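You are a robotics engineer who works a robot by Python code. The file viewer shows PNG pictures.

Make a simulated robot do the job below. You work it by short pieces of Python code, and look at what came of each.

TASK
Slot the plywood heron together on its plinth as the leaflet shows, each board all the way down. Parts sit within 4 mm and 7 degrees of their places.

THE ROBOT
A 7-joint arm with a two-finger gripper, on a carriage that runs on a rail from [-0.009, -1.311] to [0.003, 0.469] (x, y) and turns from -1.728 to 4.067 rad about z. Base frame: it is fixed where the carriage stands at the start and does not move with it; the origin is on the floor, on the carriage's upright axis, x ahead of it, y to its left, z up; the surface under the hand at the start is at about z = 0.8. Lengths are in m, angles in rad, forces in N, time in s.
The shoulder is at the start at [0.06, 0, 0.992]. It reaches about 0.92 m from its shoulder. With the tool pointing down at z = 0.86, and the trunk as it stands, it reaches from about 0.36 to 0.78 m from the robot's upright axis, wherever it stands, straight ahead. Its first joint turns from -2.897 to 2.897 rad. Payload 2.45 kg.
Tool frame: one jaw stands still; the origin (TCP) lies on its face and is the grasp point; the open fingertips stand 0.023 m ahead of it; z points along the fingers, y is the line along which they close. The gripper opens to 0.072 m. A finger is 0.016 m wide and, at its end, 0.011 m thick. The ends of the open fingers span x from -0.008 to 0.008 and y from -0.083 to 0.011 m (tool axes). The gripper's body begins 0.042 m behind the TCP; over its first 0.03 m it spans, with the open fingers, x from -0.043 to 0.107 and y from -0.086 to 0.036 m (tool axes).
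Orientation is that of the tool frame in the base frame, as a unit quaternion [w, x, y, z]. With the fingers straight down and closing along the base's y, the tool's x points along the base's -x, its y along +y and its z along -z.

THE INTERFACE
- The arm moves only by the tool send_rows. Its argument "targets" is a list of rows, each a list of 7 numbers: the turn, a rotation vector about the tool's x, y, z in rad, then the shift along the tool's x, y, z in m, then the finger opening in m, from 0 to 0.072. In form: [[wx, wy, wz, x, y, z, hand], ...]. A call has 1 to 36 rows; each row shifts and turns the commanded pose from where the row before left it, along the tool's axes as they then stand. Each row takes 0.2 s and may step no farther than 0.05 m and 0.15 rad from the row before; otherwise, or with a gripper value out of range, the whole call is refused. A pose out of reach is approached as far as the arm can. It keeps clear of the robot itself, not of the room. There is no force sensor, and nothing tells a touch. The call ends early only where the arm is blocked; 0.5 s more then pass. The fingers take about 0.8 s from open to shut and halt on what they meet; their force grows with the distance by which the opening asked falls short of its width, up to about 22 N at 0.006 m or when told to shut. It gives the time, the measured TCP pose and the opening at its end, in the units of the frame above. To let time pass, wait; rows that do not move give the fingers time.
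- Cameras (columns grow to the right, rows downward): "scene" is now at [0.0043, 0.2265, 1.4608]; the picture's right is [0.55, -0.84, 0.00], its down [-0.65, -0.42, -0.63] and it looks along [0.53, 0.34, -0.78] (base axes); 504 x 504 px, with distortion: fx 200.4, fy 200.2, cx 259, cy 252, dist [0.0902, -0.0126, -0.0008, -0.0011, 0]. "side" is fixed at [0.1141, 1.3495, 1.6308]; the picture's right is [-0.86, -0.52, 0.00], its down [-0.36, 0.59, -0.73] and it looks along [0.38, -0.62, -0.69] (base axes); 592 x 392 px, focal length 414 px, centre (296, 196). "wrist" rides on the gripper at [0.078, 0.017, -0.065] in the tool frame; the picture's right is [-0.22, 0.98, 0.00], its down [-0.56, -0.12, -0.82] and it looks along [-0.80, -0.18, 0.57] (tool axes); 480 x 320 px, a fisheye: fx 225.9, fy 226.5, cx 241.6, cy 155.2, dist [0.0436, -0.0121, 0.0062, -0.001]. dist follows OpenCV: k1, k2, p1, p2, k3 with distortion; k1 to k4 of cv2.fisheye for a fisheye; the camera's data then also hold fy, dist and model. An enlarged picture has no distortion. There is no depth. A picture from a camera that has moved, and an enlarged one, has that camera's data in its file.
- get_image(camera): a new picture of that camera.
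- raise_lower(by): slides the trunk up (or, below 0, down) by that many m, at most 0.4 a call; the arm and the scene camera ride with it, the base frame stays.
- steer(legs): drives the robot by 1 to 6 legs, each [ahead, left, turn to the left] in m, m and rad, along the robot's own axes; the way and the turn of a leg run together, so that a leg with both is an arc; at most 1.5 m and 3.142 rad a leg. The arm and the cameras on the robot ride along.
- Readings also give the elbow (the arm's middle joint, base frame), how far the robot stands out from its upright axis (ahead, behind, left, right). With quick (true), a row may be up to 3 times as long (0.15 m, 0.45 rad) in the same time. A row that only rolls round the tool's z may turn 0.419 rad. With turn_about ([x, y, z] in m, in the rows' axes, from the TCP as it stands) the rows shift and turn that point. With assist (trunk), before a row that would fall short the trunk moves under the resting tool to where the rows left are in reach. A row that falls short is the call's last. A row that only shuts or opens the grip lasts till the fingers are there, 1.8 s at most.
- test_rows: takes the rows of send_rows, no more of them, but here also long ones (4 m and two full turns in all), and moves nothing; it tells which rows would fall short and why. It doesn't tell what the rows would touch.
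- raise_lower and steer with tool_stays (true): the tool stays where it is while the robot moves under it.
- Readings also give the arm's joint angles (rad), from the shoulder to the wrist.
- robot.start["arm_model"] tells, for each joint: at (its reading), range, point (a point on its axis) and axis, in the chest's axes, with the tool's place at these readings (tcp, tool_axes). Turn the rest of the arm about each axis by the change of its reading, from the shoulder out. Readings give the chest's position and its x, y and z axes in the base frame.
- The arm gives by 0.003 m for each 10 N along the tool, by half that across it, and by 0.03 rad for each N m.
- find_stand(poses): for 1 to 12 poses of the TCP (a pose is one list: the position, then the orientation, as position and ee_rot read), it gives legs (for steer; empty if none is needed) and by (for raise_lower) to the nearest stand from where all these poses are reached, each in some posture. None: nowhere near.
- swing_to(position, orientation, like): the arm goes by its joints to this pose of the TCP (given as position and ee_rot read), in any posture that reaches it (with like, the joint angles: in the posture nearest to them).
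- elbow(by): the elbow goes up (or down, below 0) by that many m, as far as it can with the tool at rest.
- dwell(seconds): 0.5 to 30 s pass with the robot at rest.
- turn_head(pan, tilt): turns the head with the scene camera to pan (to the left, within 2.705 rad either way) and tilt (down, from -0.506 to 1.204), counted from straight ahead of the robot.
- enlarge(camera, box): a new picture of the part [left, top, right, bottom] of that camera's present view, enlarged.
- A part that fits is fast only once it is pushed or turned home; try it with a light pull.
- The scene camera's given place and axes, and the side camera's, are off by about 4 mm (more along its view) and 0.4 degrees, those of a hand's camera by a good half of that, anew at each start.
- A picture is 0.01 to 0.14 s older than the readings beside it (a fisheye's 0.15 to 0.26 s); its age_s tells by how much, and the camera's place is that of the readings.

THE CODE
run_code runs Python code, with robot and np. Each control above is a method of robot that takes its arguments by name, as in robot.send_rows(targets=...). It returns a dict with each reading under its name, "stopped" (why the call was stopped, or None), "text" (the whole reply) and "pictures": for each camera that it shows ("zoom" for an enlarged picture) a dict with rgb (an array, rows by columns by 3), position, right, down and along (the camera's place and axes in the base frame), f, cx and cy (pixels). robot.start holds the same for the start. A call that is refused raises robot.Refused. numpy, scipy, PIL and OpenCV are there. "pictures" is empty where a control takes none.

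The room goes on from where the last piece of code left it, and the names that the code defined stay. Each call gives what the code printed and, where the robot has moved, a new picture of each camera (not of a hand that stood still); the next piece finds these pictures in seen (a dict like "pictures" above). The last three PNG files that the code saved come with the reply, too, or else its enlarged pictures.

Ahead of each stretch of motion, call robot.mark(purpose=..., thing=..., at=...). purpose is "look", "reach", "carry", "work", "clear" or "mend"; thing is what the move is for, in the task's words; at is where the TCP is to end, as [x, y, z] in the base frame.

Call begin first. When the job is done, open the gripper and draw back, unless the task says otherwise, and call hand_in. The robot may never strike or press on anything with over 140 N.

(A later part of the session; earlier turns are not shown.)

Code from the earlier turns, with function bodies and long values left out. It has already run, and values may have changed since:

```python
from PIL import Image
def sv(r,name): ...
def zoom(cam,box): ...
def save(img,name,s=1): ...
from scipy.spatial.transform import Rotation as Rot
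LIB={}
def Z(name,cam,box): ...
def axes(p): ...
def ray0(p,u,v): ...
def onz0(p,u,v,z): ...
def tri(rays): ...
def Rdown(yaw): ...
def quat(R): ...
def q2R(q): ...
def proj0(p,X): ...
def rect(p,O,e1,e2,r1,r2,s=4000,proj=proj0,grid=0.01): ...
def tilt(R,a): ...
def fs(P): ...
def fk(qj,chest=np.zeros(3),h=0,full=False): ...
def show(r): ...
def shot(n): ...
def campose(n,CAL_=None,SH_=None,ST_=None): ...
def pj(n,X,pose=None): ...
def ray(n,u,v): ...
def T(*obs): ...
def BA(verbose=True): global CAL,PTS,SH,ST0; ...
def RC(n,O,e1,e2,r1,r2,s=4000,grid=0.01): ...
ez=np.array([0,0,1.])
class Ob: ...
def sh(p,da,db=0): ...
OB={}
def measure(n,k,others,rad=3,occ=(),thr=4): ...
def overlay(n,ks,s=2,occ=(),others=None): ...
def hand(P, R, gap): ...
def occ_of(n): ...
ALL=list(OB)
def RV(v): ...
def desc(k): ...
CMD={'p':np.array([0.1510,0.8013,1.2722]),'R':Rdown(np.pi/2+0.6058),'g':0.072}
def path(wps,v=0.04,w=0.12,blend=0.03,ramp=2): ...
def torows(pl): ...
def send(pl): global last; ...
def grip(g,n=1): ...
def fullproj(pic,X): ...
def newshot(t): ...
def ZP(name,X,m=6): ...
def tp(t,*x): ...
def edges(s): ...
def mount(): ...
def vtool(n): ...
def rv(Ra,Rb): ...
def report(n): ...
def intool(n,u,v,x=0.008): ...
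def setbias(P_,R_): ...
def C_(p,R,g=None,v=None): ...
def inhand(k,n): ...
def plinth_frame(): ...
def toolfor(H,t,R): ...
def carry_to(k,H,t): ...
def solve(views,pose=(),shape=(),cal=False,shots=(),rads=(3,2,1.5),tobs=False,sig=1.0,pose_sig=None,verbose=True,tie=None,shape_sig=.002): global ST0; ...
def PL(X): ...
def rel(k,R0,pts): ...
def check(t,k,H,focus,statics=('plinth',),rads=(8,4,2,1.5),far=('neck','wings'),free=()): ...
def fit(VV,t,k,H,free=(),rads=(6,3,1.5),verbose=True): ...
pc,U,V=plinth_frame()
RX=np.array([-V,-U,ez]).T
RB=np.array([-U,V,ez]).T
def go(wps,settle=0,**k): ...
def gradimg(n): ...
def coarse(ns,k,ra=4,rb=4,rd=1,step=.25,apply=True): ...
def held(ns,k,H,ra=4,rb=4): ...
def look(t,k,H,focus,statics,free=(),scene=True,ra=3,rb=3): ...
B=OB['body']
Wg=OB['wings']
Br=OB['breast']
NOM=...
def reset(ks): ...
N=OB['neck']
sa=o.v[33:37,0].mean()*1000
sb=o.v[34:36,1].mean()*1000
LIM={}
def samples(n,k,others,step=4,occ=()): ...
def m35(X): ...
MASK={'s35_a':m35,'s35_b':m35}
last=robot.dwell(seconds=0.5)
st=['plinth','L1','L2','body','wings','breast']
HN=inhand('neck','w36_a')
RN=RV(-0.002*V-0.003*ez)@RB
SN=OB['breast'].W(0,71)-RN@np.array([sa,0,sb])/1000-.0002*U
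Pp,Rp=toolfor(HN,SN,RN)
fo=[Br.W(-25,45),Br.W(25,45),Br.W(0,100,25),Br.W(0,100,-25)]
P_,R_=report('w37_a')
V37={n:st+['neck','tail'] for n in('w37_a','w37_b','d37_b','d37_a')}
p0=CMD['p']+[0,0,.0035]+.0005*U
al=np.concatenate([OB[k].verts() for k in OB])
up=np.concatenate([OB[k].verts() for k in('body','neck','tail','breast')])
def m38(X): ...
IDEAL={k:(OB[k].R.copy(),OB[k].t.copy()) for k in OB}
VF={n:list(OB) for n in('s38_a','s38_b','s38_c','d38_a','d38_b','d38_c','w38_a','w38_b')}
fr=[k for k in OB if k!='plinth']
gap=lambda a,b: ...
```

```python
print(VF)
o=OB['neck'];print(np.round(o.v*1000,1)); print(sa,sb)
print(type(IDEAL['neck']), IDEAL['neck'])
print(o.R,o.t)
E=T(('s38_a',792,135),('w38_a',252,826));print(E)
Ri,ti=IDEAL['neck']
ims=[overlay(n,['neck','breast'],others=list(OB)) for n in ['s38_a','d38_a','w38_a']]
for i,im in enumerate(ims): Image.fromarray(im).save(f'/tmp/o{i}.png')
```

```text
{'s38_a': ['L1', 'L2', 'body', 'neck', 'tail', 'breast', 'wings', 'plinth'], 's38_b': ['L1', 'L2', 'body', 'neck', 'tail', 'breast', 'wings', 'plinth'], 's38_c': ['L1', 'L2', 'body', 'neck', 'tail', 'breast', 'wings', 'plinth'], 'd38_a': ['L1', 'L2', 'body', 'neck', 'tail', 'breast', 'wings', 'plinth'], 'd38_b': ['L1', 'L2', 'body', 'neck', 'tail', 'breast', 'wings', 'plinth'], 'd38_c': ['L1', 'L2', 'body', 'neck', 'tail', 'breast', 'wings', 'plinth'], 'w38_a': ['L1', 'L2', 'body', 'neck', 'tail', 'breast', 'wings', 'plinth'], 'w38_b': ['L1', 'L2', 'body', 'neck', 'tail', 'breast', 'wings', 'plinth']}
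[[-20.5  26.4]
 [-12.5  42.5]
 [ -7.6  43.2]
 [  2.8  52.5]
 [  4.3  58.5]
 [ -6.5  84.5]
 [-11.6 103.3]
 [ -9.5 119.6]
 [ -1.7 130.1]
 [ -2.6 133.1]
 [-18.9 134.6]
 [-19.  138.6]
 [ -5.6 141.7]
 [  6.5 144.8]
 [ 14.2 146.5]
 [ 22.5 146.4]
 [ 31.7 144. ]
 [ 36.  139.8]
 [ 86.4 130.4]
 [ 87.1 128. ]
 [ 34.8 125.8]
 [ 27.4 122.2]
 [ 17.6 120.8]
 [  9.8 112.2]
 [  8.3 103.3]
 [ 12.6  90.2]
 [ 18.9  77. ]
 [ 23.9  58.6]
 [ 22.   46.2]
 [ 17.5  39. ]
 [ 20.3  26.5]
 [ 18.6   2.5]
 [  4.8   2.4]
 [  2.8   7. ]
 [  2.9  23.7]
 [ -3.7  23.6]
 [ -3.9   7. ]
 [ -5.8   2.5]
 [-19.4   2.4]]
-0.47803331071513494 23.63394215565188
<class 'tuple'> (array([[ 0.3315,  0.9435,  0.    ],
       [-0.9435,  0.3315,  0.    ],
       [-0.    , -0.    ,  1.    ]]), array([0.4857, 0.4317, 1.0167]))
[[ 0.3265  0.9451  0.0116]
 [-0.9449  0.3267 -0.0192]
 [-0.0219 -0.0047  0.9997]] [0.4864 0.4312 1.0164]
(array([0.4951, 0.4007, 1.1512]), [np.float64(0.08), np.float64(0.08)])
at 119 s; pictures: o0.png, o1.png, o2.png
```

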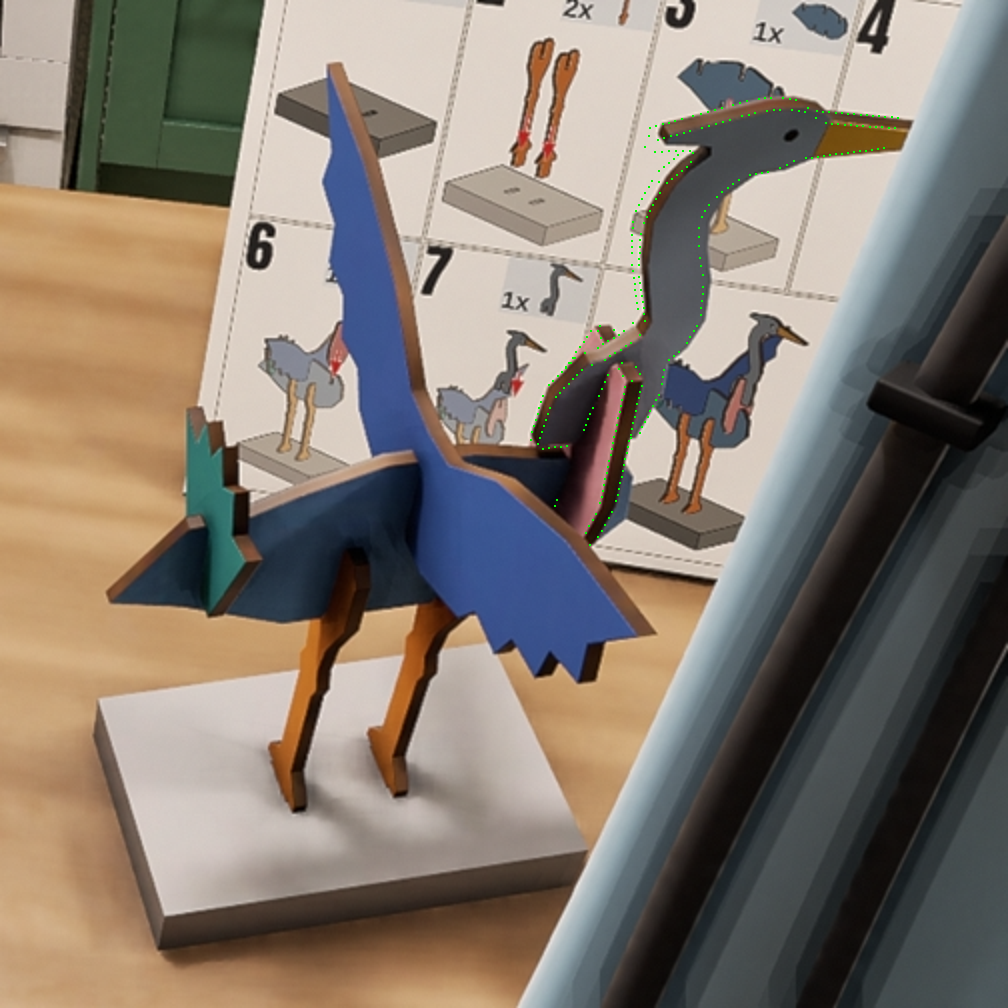

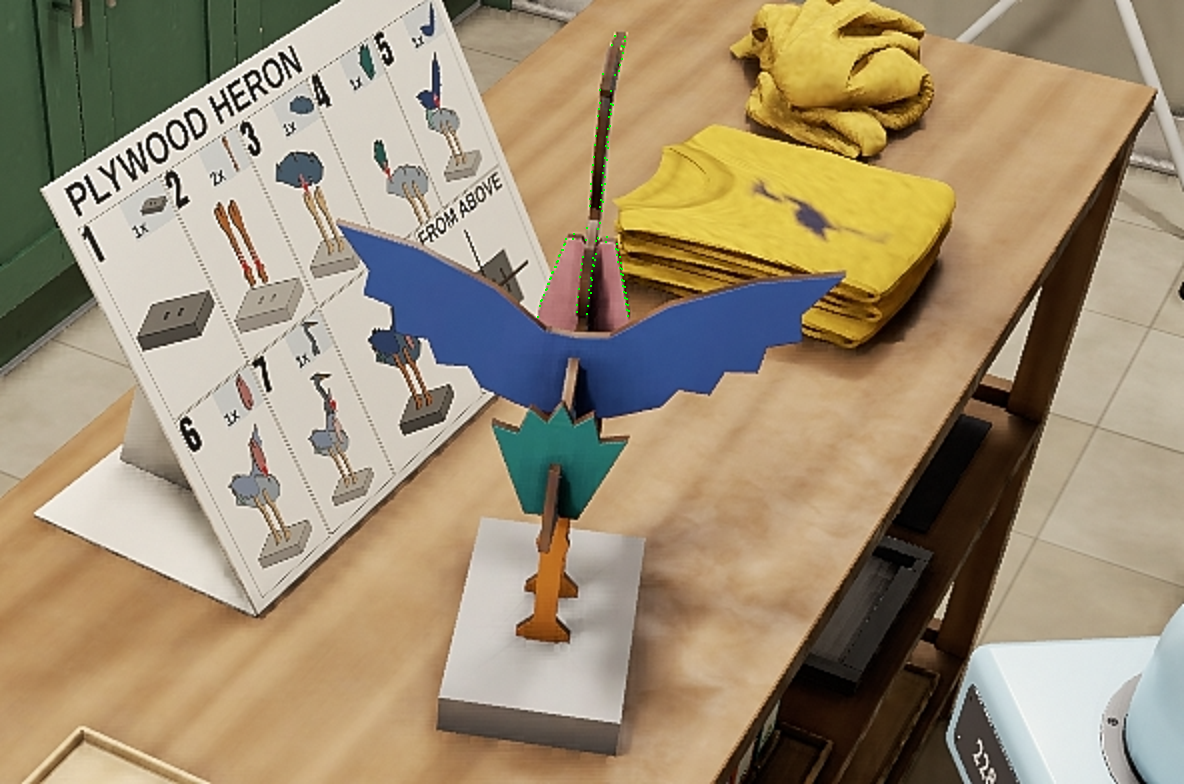

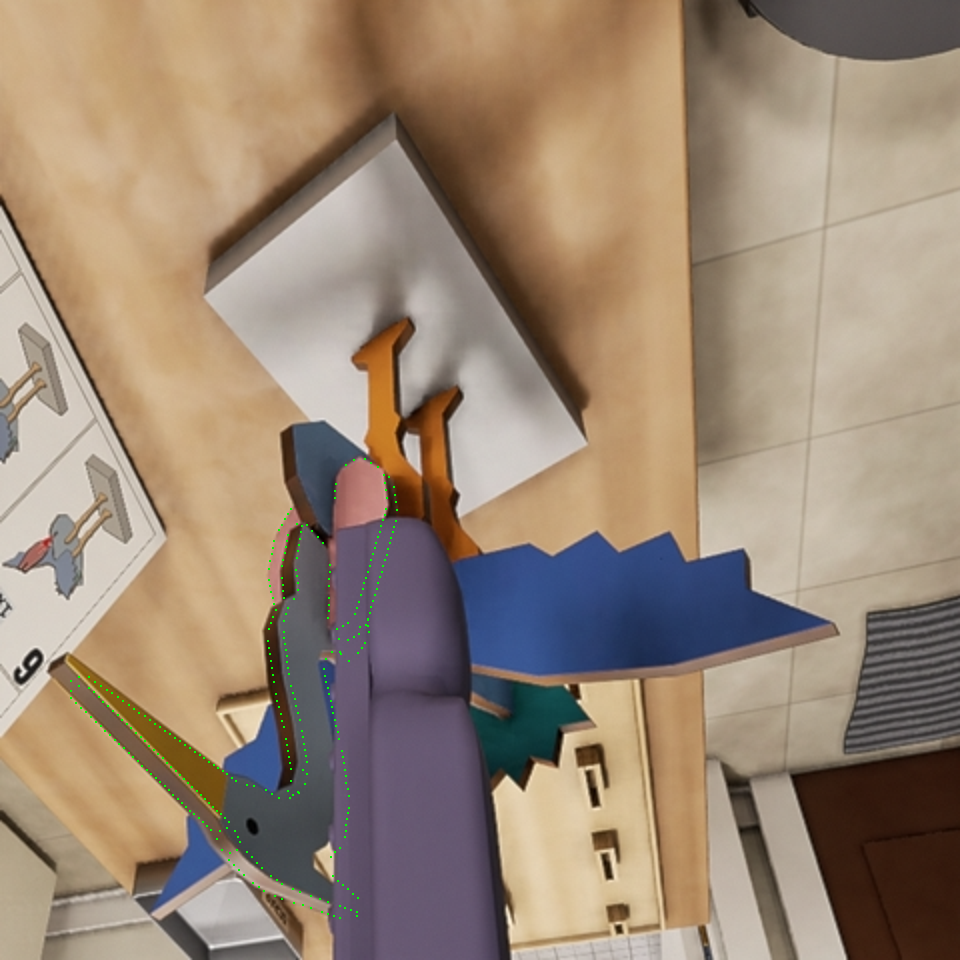

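```python
o=OB['neck'];Ri,ti=IDEAL['neck']
print('eye local (ideal frame) a,d,b',np.round(Ri.T@(E[0]-ti)*1000,1))
piv=o.W(sa,sb,0)
dR=RV(V*0.035)
if (dR@ez)@U>0: dR=dR.T
o.R=dR@o.R;o.t=piv+dR@(o.t-piv)
VN={n:['neck','breast'] for n in VF}
solve(VN,pose=['neck','breast'],rads=(6,4,3,2,1.5))
def cen(v):
    x,y=v[:,0],v[:,1];c=x*np.roll(y,-1)-np.roll(x,-1)*y;A=c.sum()/2
    return np.array([((x+np.roll(x,-1))*c).sum(),((y+np.roll(y,-1))*c).sum()])/(6*A)
def offs(k):
    o=OB[k];Ri,ti=IDEAL[k];c=cen(o.v);bb=(o.v.min(0)+o.v.max(0))/2
    out={}
    for nm,p in [('centroid',c),('bbox',bb),('origin',np.array([bb[0]*0,o.v[:,1].min()]))]+([('slot',np.array([sa,sb])/1000)] if k=='neck' else []):
        l=np.array([p[0],0,p[1]]);d=(o.R@l+o.t)-(Ri@l+ti);out[nm]=np.round(np.array([U,V,ez])@d*1000,2)
    r=np.degrees(np.array([U,V,ez])@Rot.from_matrix(o.R@Ri.T).as_rotvec())
    print(k,out,'rot deg',np.round(r,2))
for k in ['L1','L2','body','tail','wings','breast','neck']: offs(k)
print('eye local (fit frame)',np.round(o.R.T@(E[0]-o.t)*1000,1))
ims=[overlay(n,['neck','breast'],others=list(OB)) for n in ['s38_a','s38_b','w38_a']]
for i,im in enumerate(ims): Image.fromarray(im).save(f'/tmp/o{i}.png')
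```

```text
eye local (ideal frame) a,d,b [ 32.4  -1.5 134.4]
s38_a/neck:176,0.19 s38_a/breast:59,0.22 s38_b/neck:190,0.19 s38_b/breast:62,0.24 s38_c/neck:54,0.25 s38_c/breast:73,0.23 d38_a/neck:63,0.30 d38_a/breast:43,0.31 d38_b/neck:107,0.33 d38_b/breast:60,0.36 w38_a/neck:198,0.29 w38_a/breast:31,0.19 w38_b/neck:385,0.35 w38_b/breast:66,0.17
('p', 'neck') [-3.24  8.75  1.17  0.34  0.03  0.93] sd [0.94 1.04 1.55 0.09 0.08 0.08]
('p', 'breast') [-0.29  0.47 -0.02 -0.01 -0.03  0.01] sd [2.99 3.23 4.14 0.18 0.17 0.19]
L1 {'centroid': array([-0.04, -0.24,  0.03]), 'bbox': array([-0.06, -0.31,  0.03]), 'origin': array([-0.1 , -0.42,  0.02])} rot deg [ 0.07 -0.02 -0.04]
L2 {'centroid': array([-0.01, -0.2 ,  0.01]), 'bbox': array([-0.02, -0.18,  0.01]), 'origin': array([-0.09, -0.15,  0.01])} rot deg [-0.02 -0.02 -0.21]
body {'centroid': array([-0.16,  0.02, -0.13]), 'bbox': array([-0.16,  0.02, -0.14]), 'origin': array([-0.2 , -0.11, -0.13])} rot deg [ 0.19 -0.06 -0.02]
tail {'centroid': array([0.14, 0.01, 0.52]), 'bbox': array([0.15, 0.01, 0.52]), 'origin': array([0.25, 0.01, 0.52])} rot deg [-0.    0.21 -0.11]
wings {'centroid': array([ 0.12,  0.12, -0.14]), 'bbox': array([ 0.19,  0.12, -0.15]), 'origin': array([-0.34,  0.08, -0.1 ])} rot deg [0.04 0.06 0.48]
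breast {'centroid': array([-0.6 ,  0.32,  0.36]), 'bbox': array([-0.65,  0.34,  0.37]), 'origin': array([0.59, 0.11, 0.31])} rot deg [ 0.31  1.83 -0.62]
neck {'centroid': array([-5.55,  1.13, -0.3 ]), 'bbox': array([-5.13,  0.99, -1.8 ]), 'origin': array([-0.47,  0.56,  0.55]), 'slot': array([-1.87,  0.73,  0.53])} rot deg [ 0.46  3.76 -0.22]
eye local (fit frame) [ 23.2  -3.  135.7]
at 119 s; pictures: o0.png, o1.png, o2.png
```

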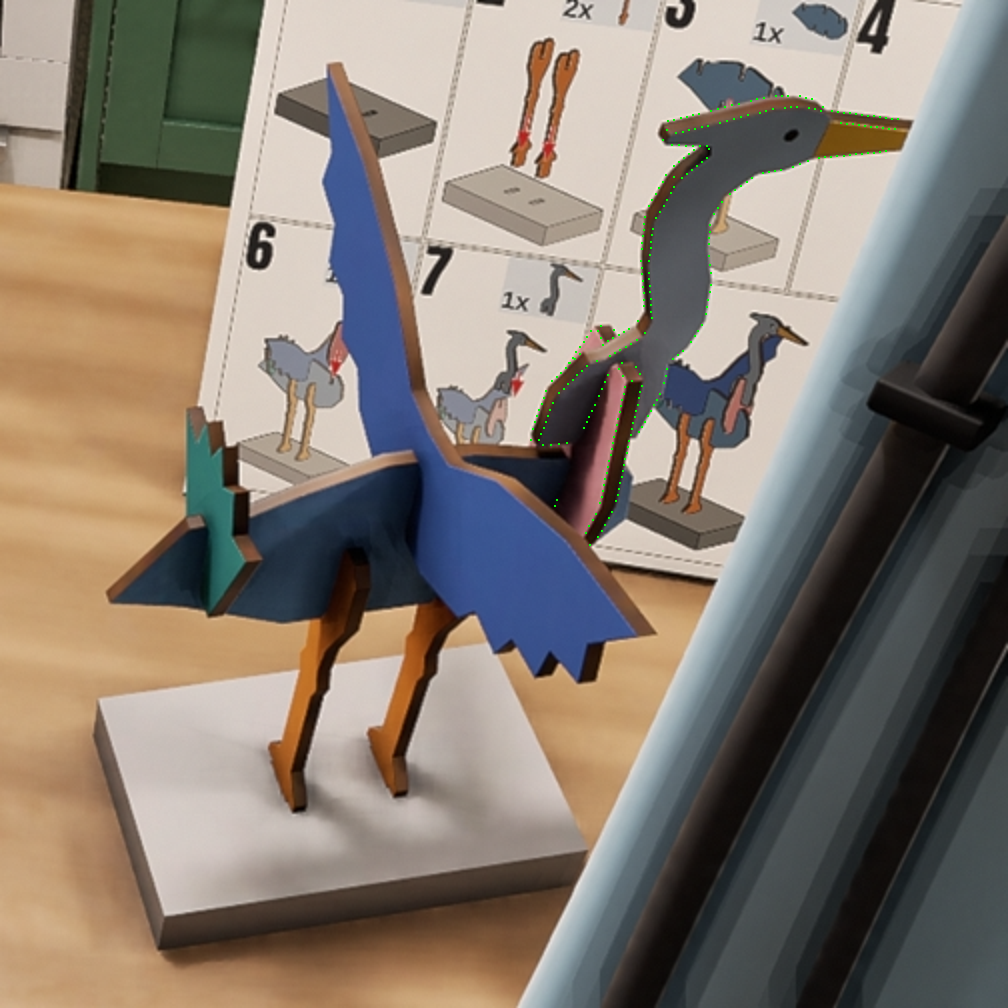

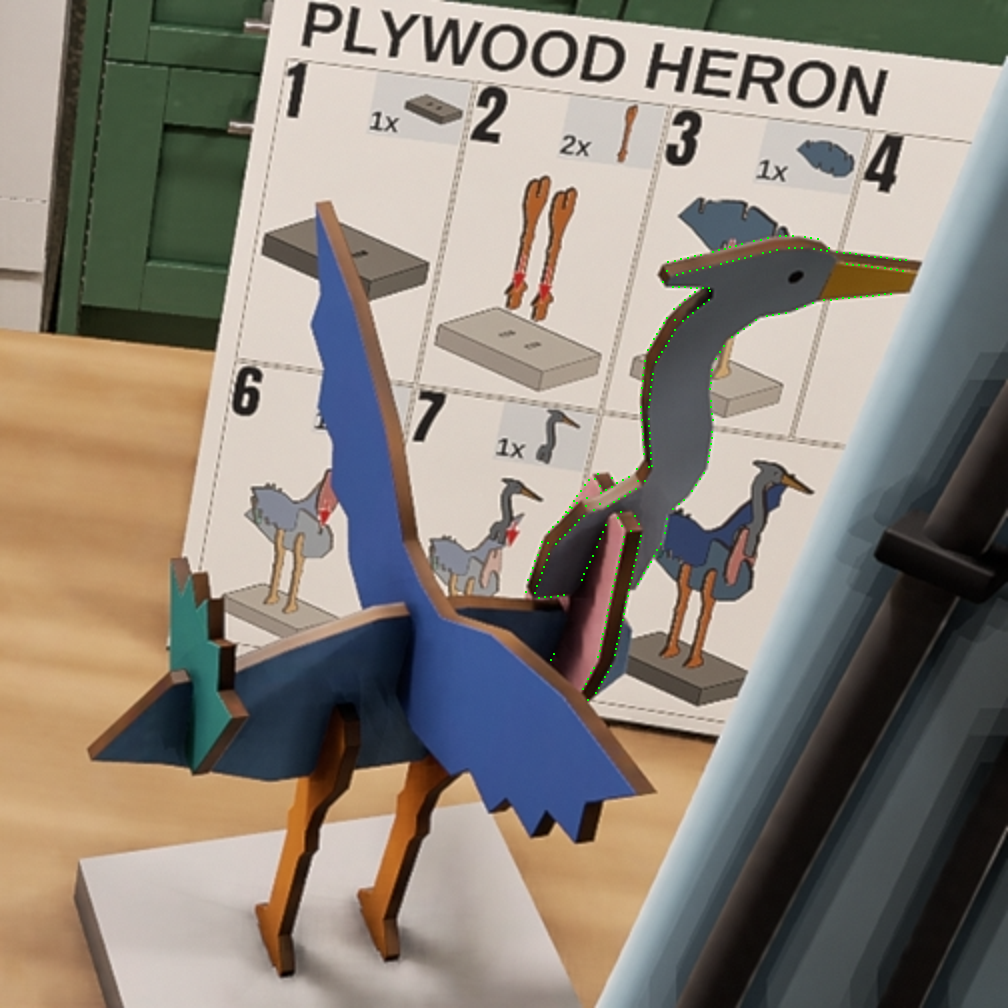

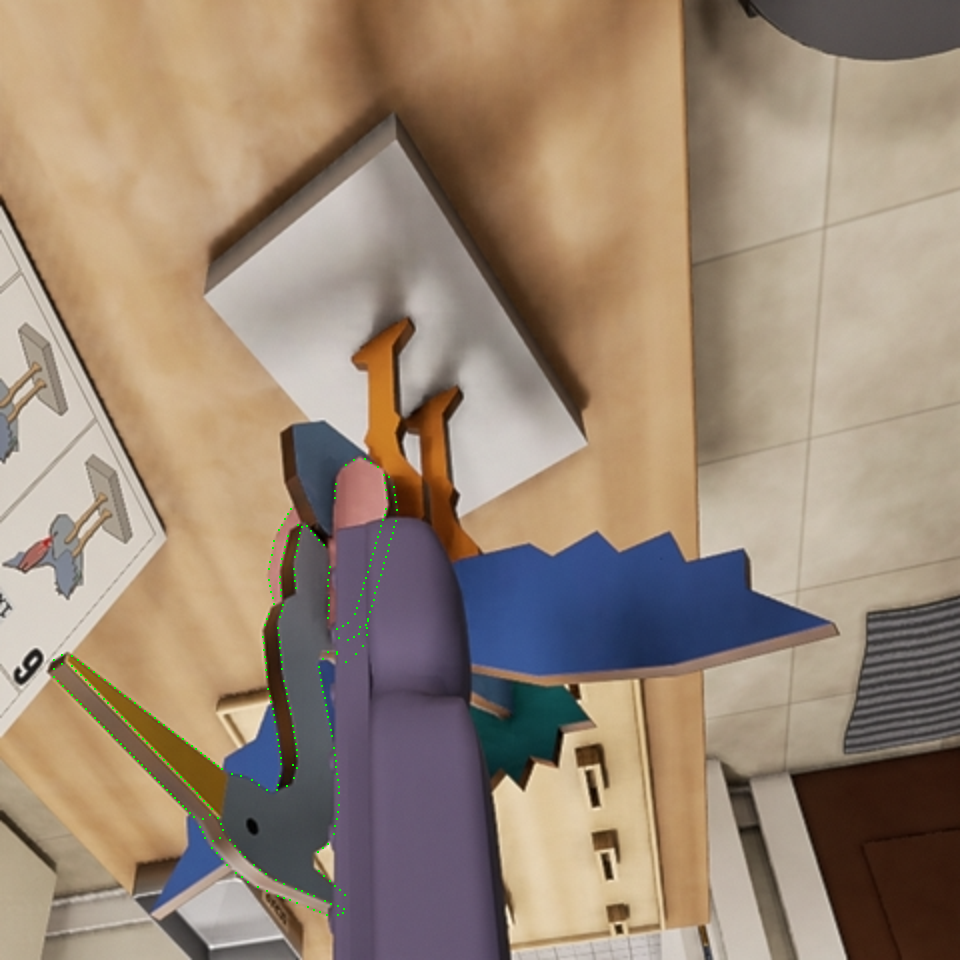

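```python
def area(v): x,y=v[:,0],v[:,1];return abs((x*np.roll(y,-1)-np.roll(x,-1)*y).sum()/2)
n_,b_=OB['neck'],OB['breast'];cn=cen(n_.v)*1000
print('neck centroid ahead of slot (mm)',cn[0]-sa,'areas',area(n_.v)*1e6,area(b_.v)*1e6)
print('neck+breast centroid ahead of breast plane if upright',(cn[0]-sa)*area(n_.v)/(area(n_.v)+area(b_.v)))
# neck relative to the breast it sits in
Rb,tb=IDEAL['breast'];Rn,tn=IDEAL['neck'];D=b_.R@Rb.T
Rn2,tn2=D@Rn,b_.t+D@(tn-tb);l=np.array([cn[0],0,cn[1]])/1000
print('neck vs breast: centroid mm',np.round(np.array([U,V,ez])@((n_.R@l+n_.t)-(Rn2@l+tn2))*1000,2),'deg',np.degrees(Rot.from_matrix(n_.R@Rn2.T).magnitude()))
print('slot play angle deg',np.degrees(0.6/(23.6-7.0)))
for c in ('scene','side'):
    p=robot.get_image(camera=c)['pictures'][c];im=Image.fromarray(p['rgb']);im.resize((im.width*2,im.height*2),Image.BICUBIC).save(f'/tmp/f_{c}.png')
print(last['finger_gap'],last['position'])
```

```text
neck centroid ahead of slot (mm) 10.812957797647536 areas 4485.208847039458 1596.6091102404037
neck+breast centroid ahead of breast plane if upright 7.97432187502769
neck vs breast: centroid mm [-2.17  0.5  -0.2 ] deg 1.9836731220858068
slot play angle deg 2.0709317896294817
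0.0722 [0.4307, 0.2825, 1.2314]
at 119 s; pictures: f_scene.png, f_side.png
```

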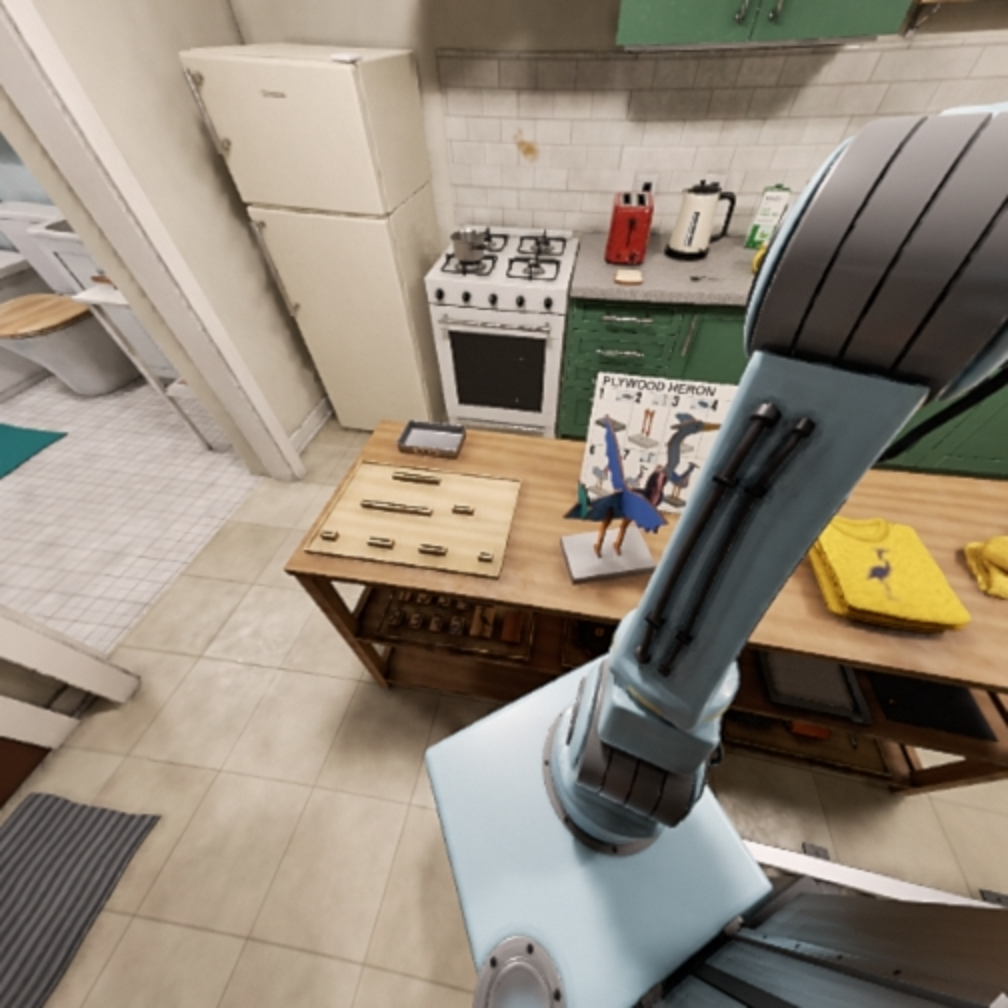

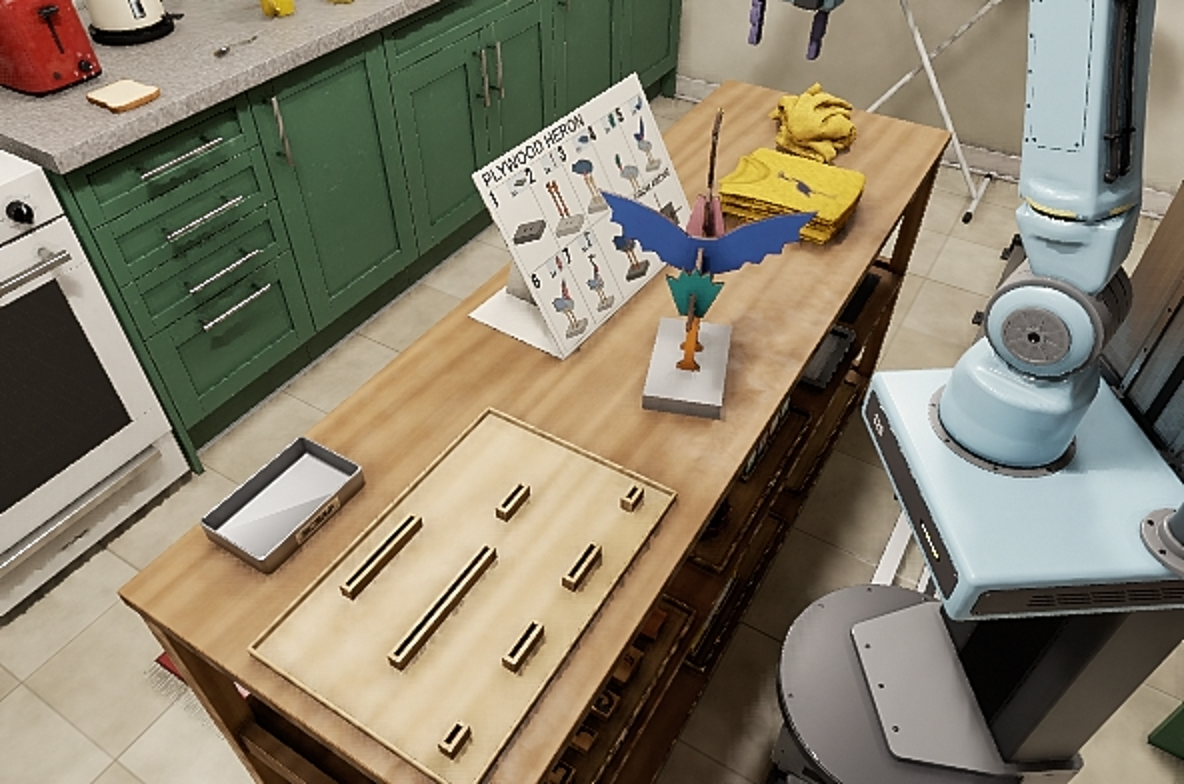

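Request:
hand_in()

```text
Handed in.
```

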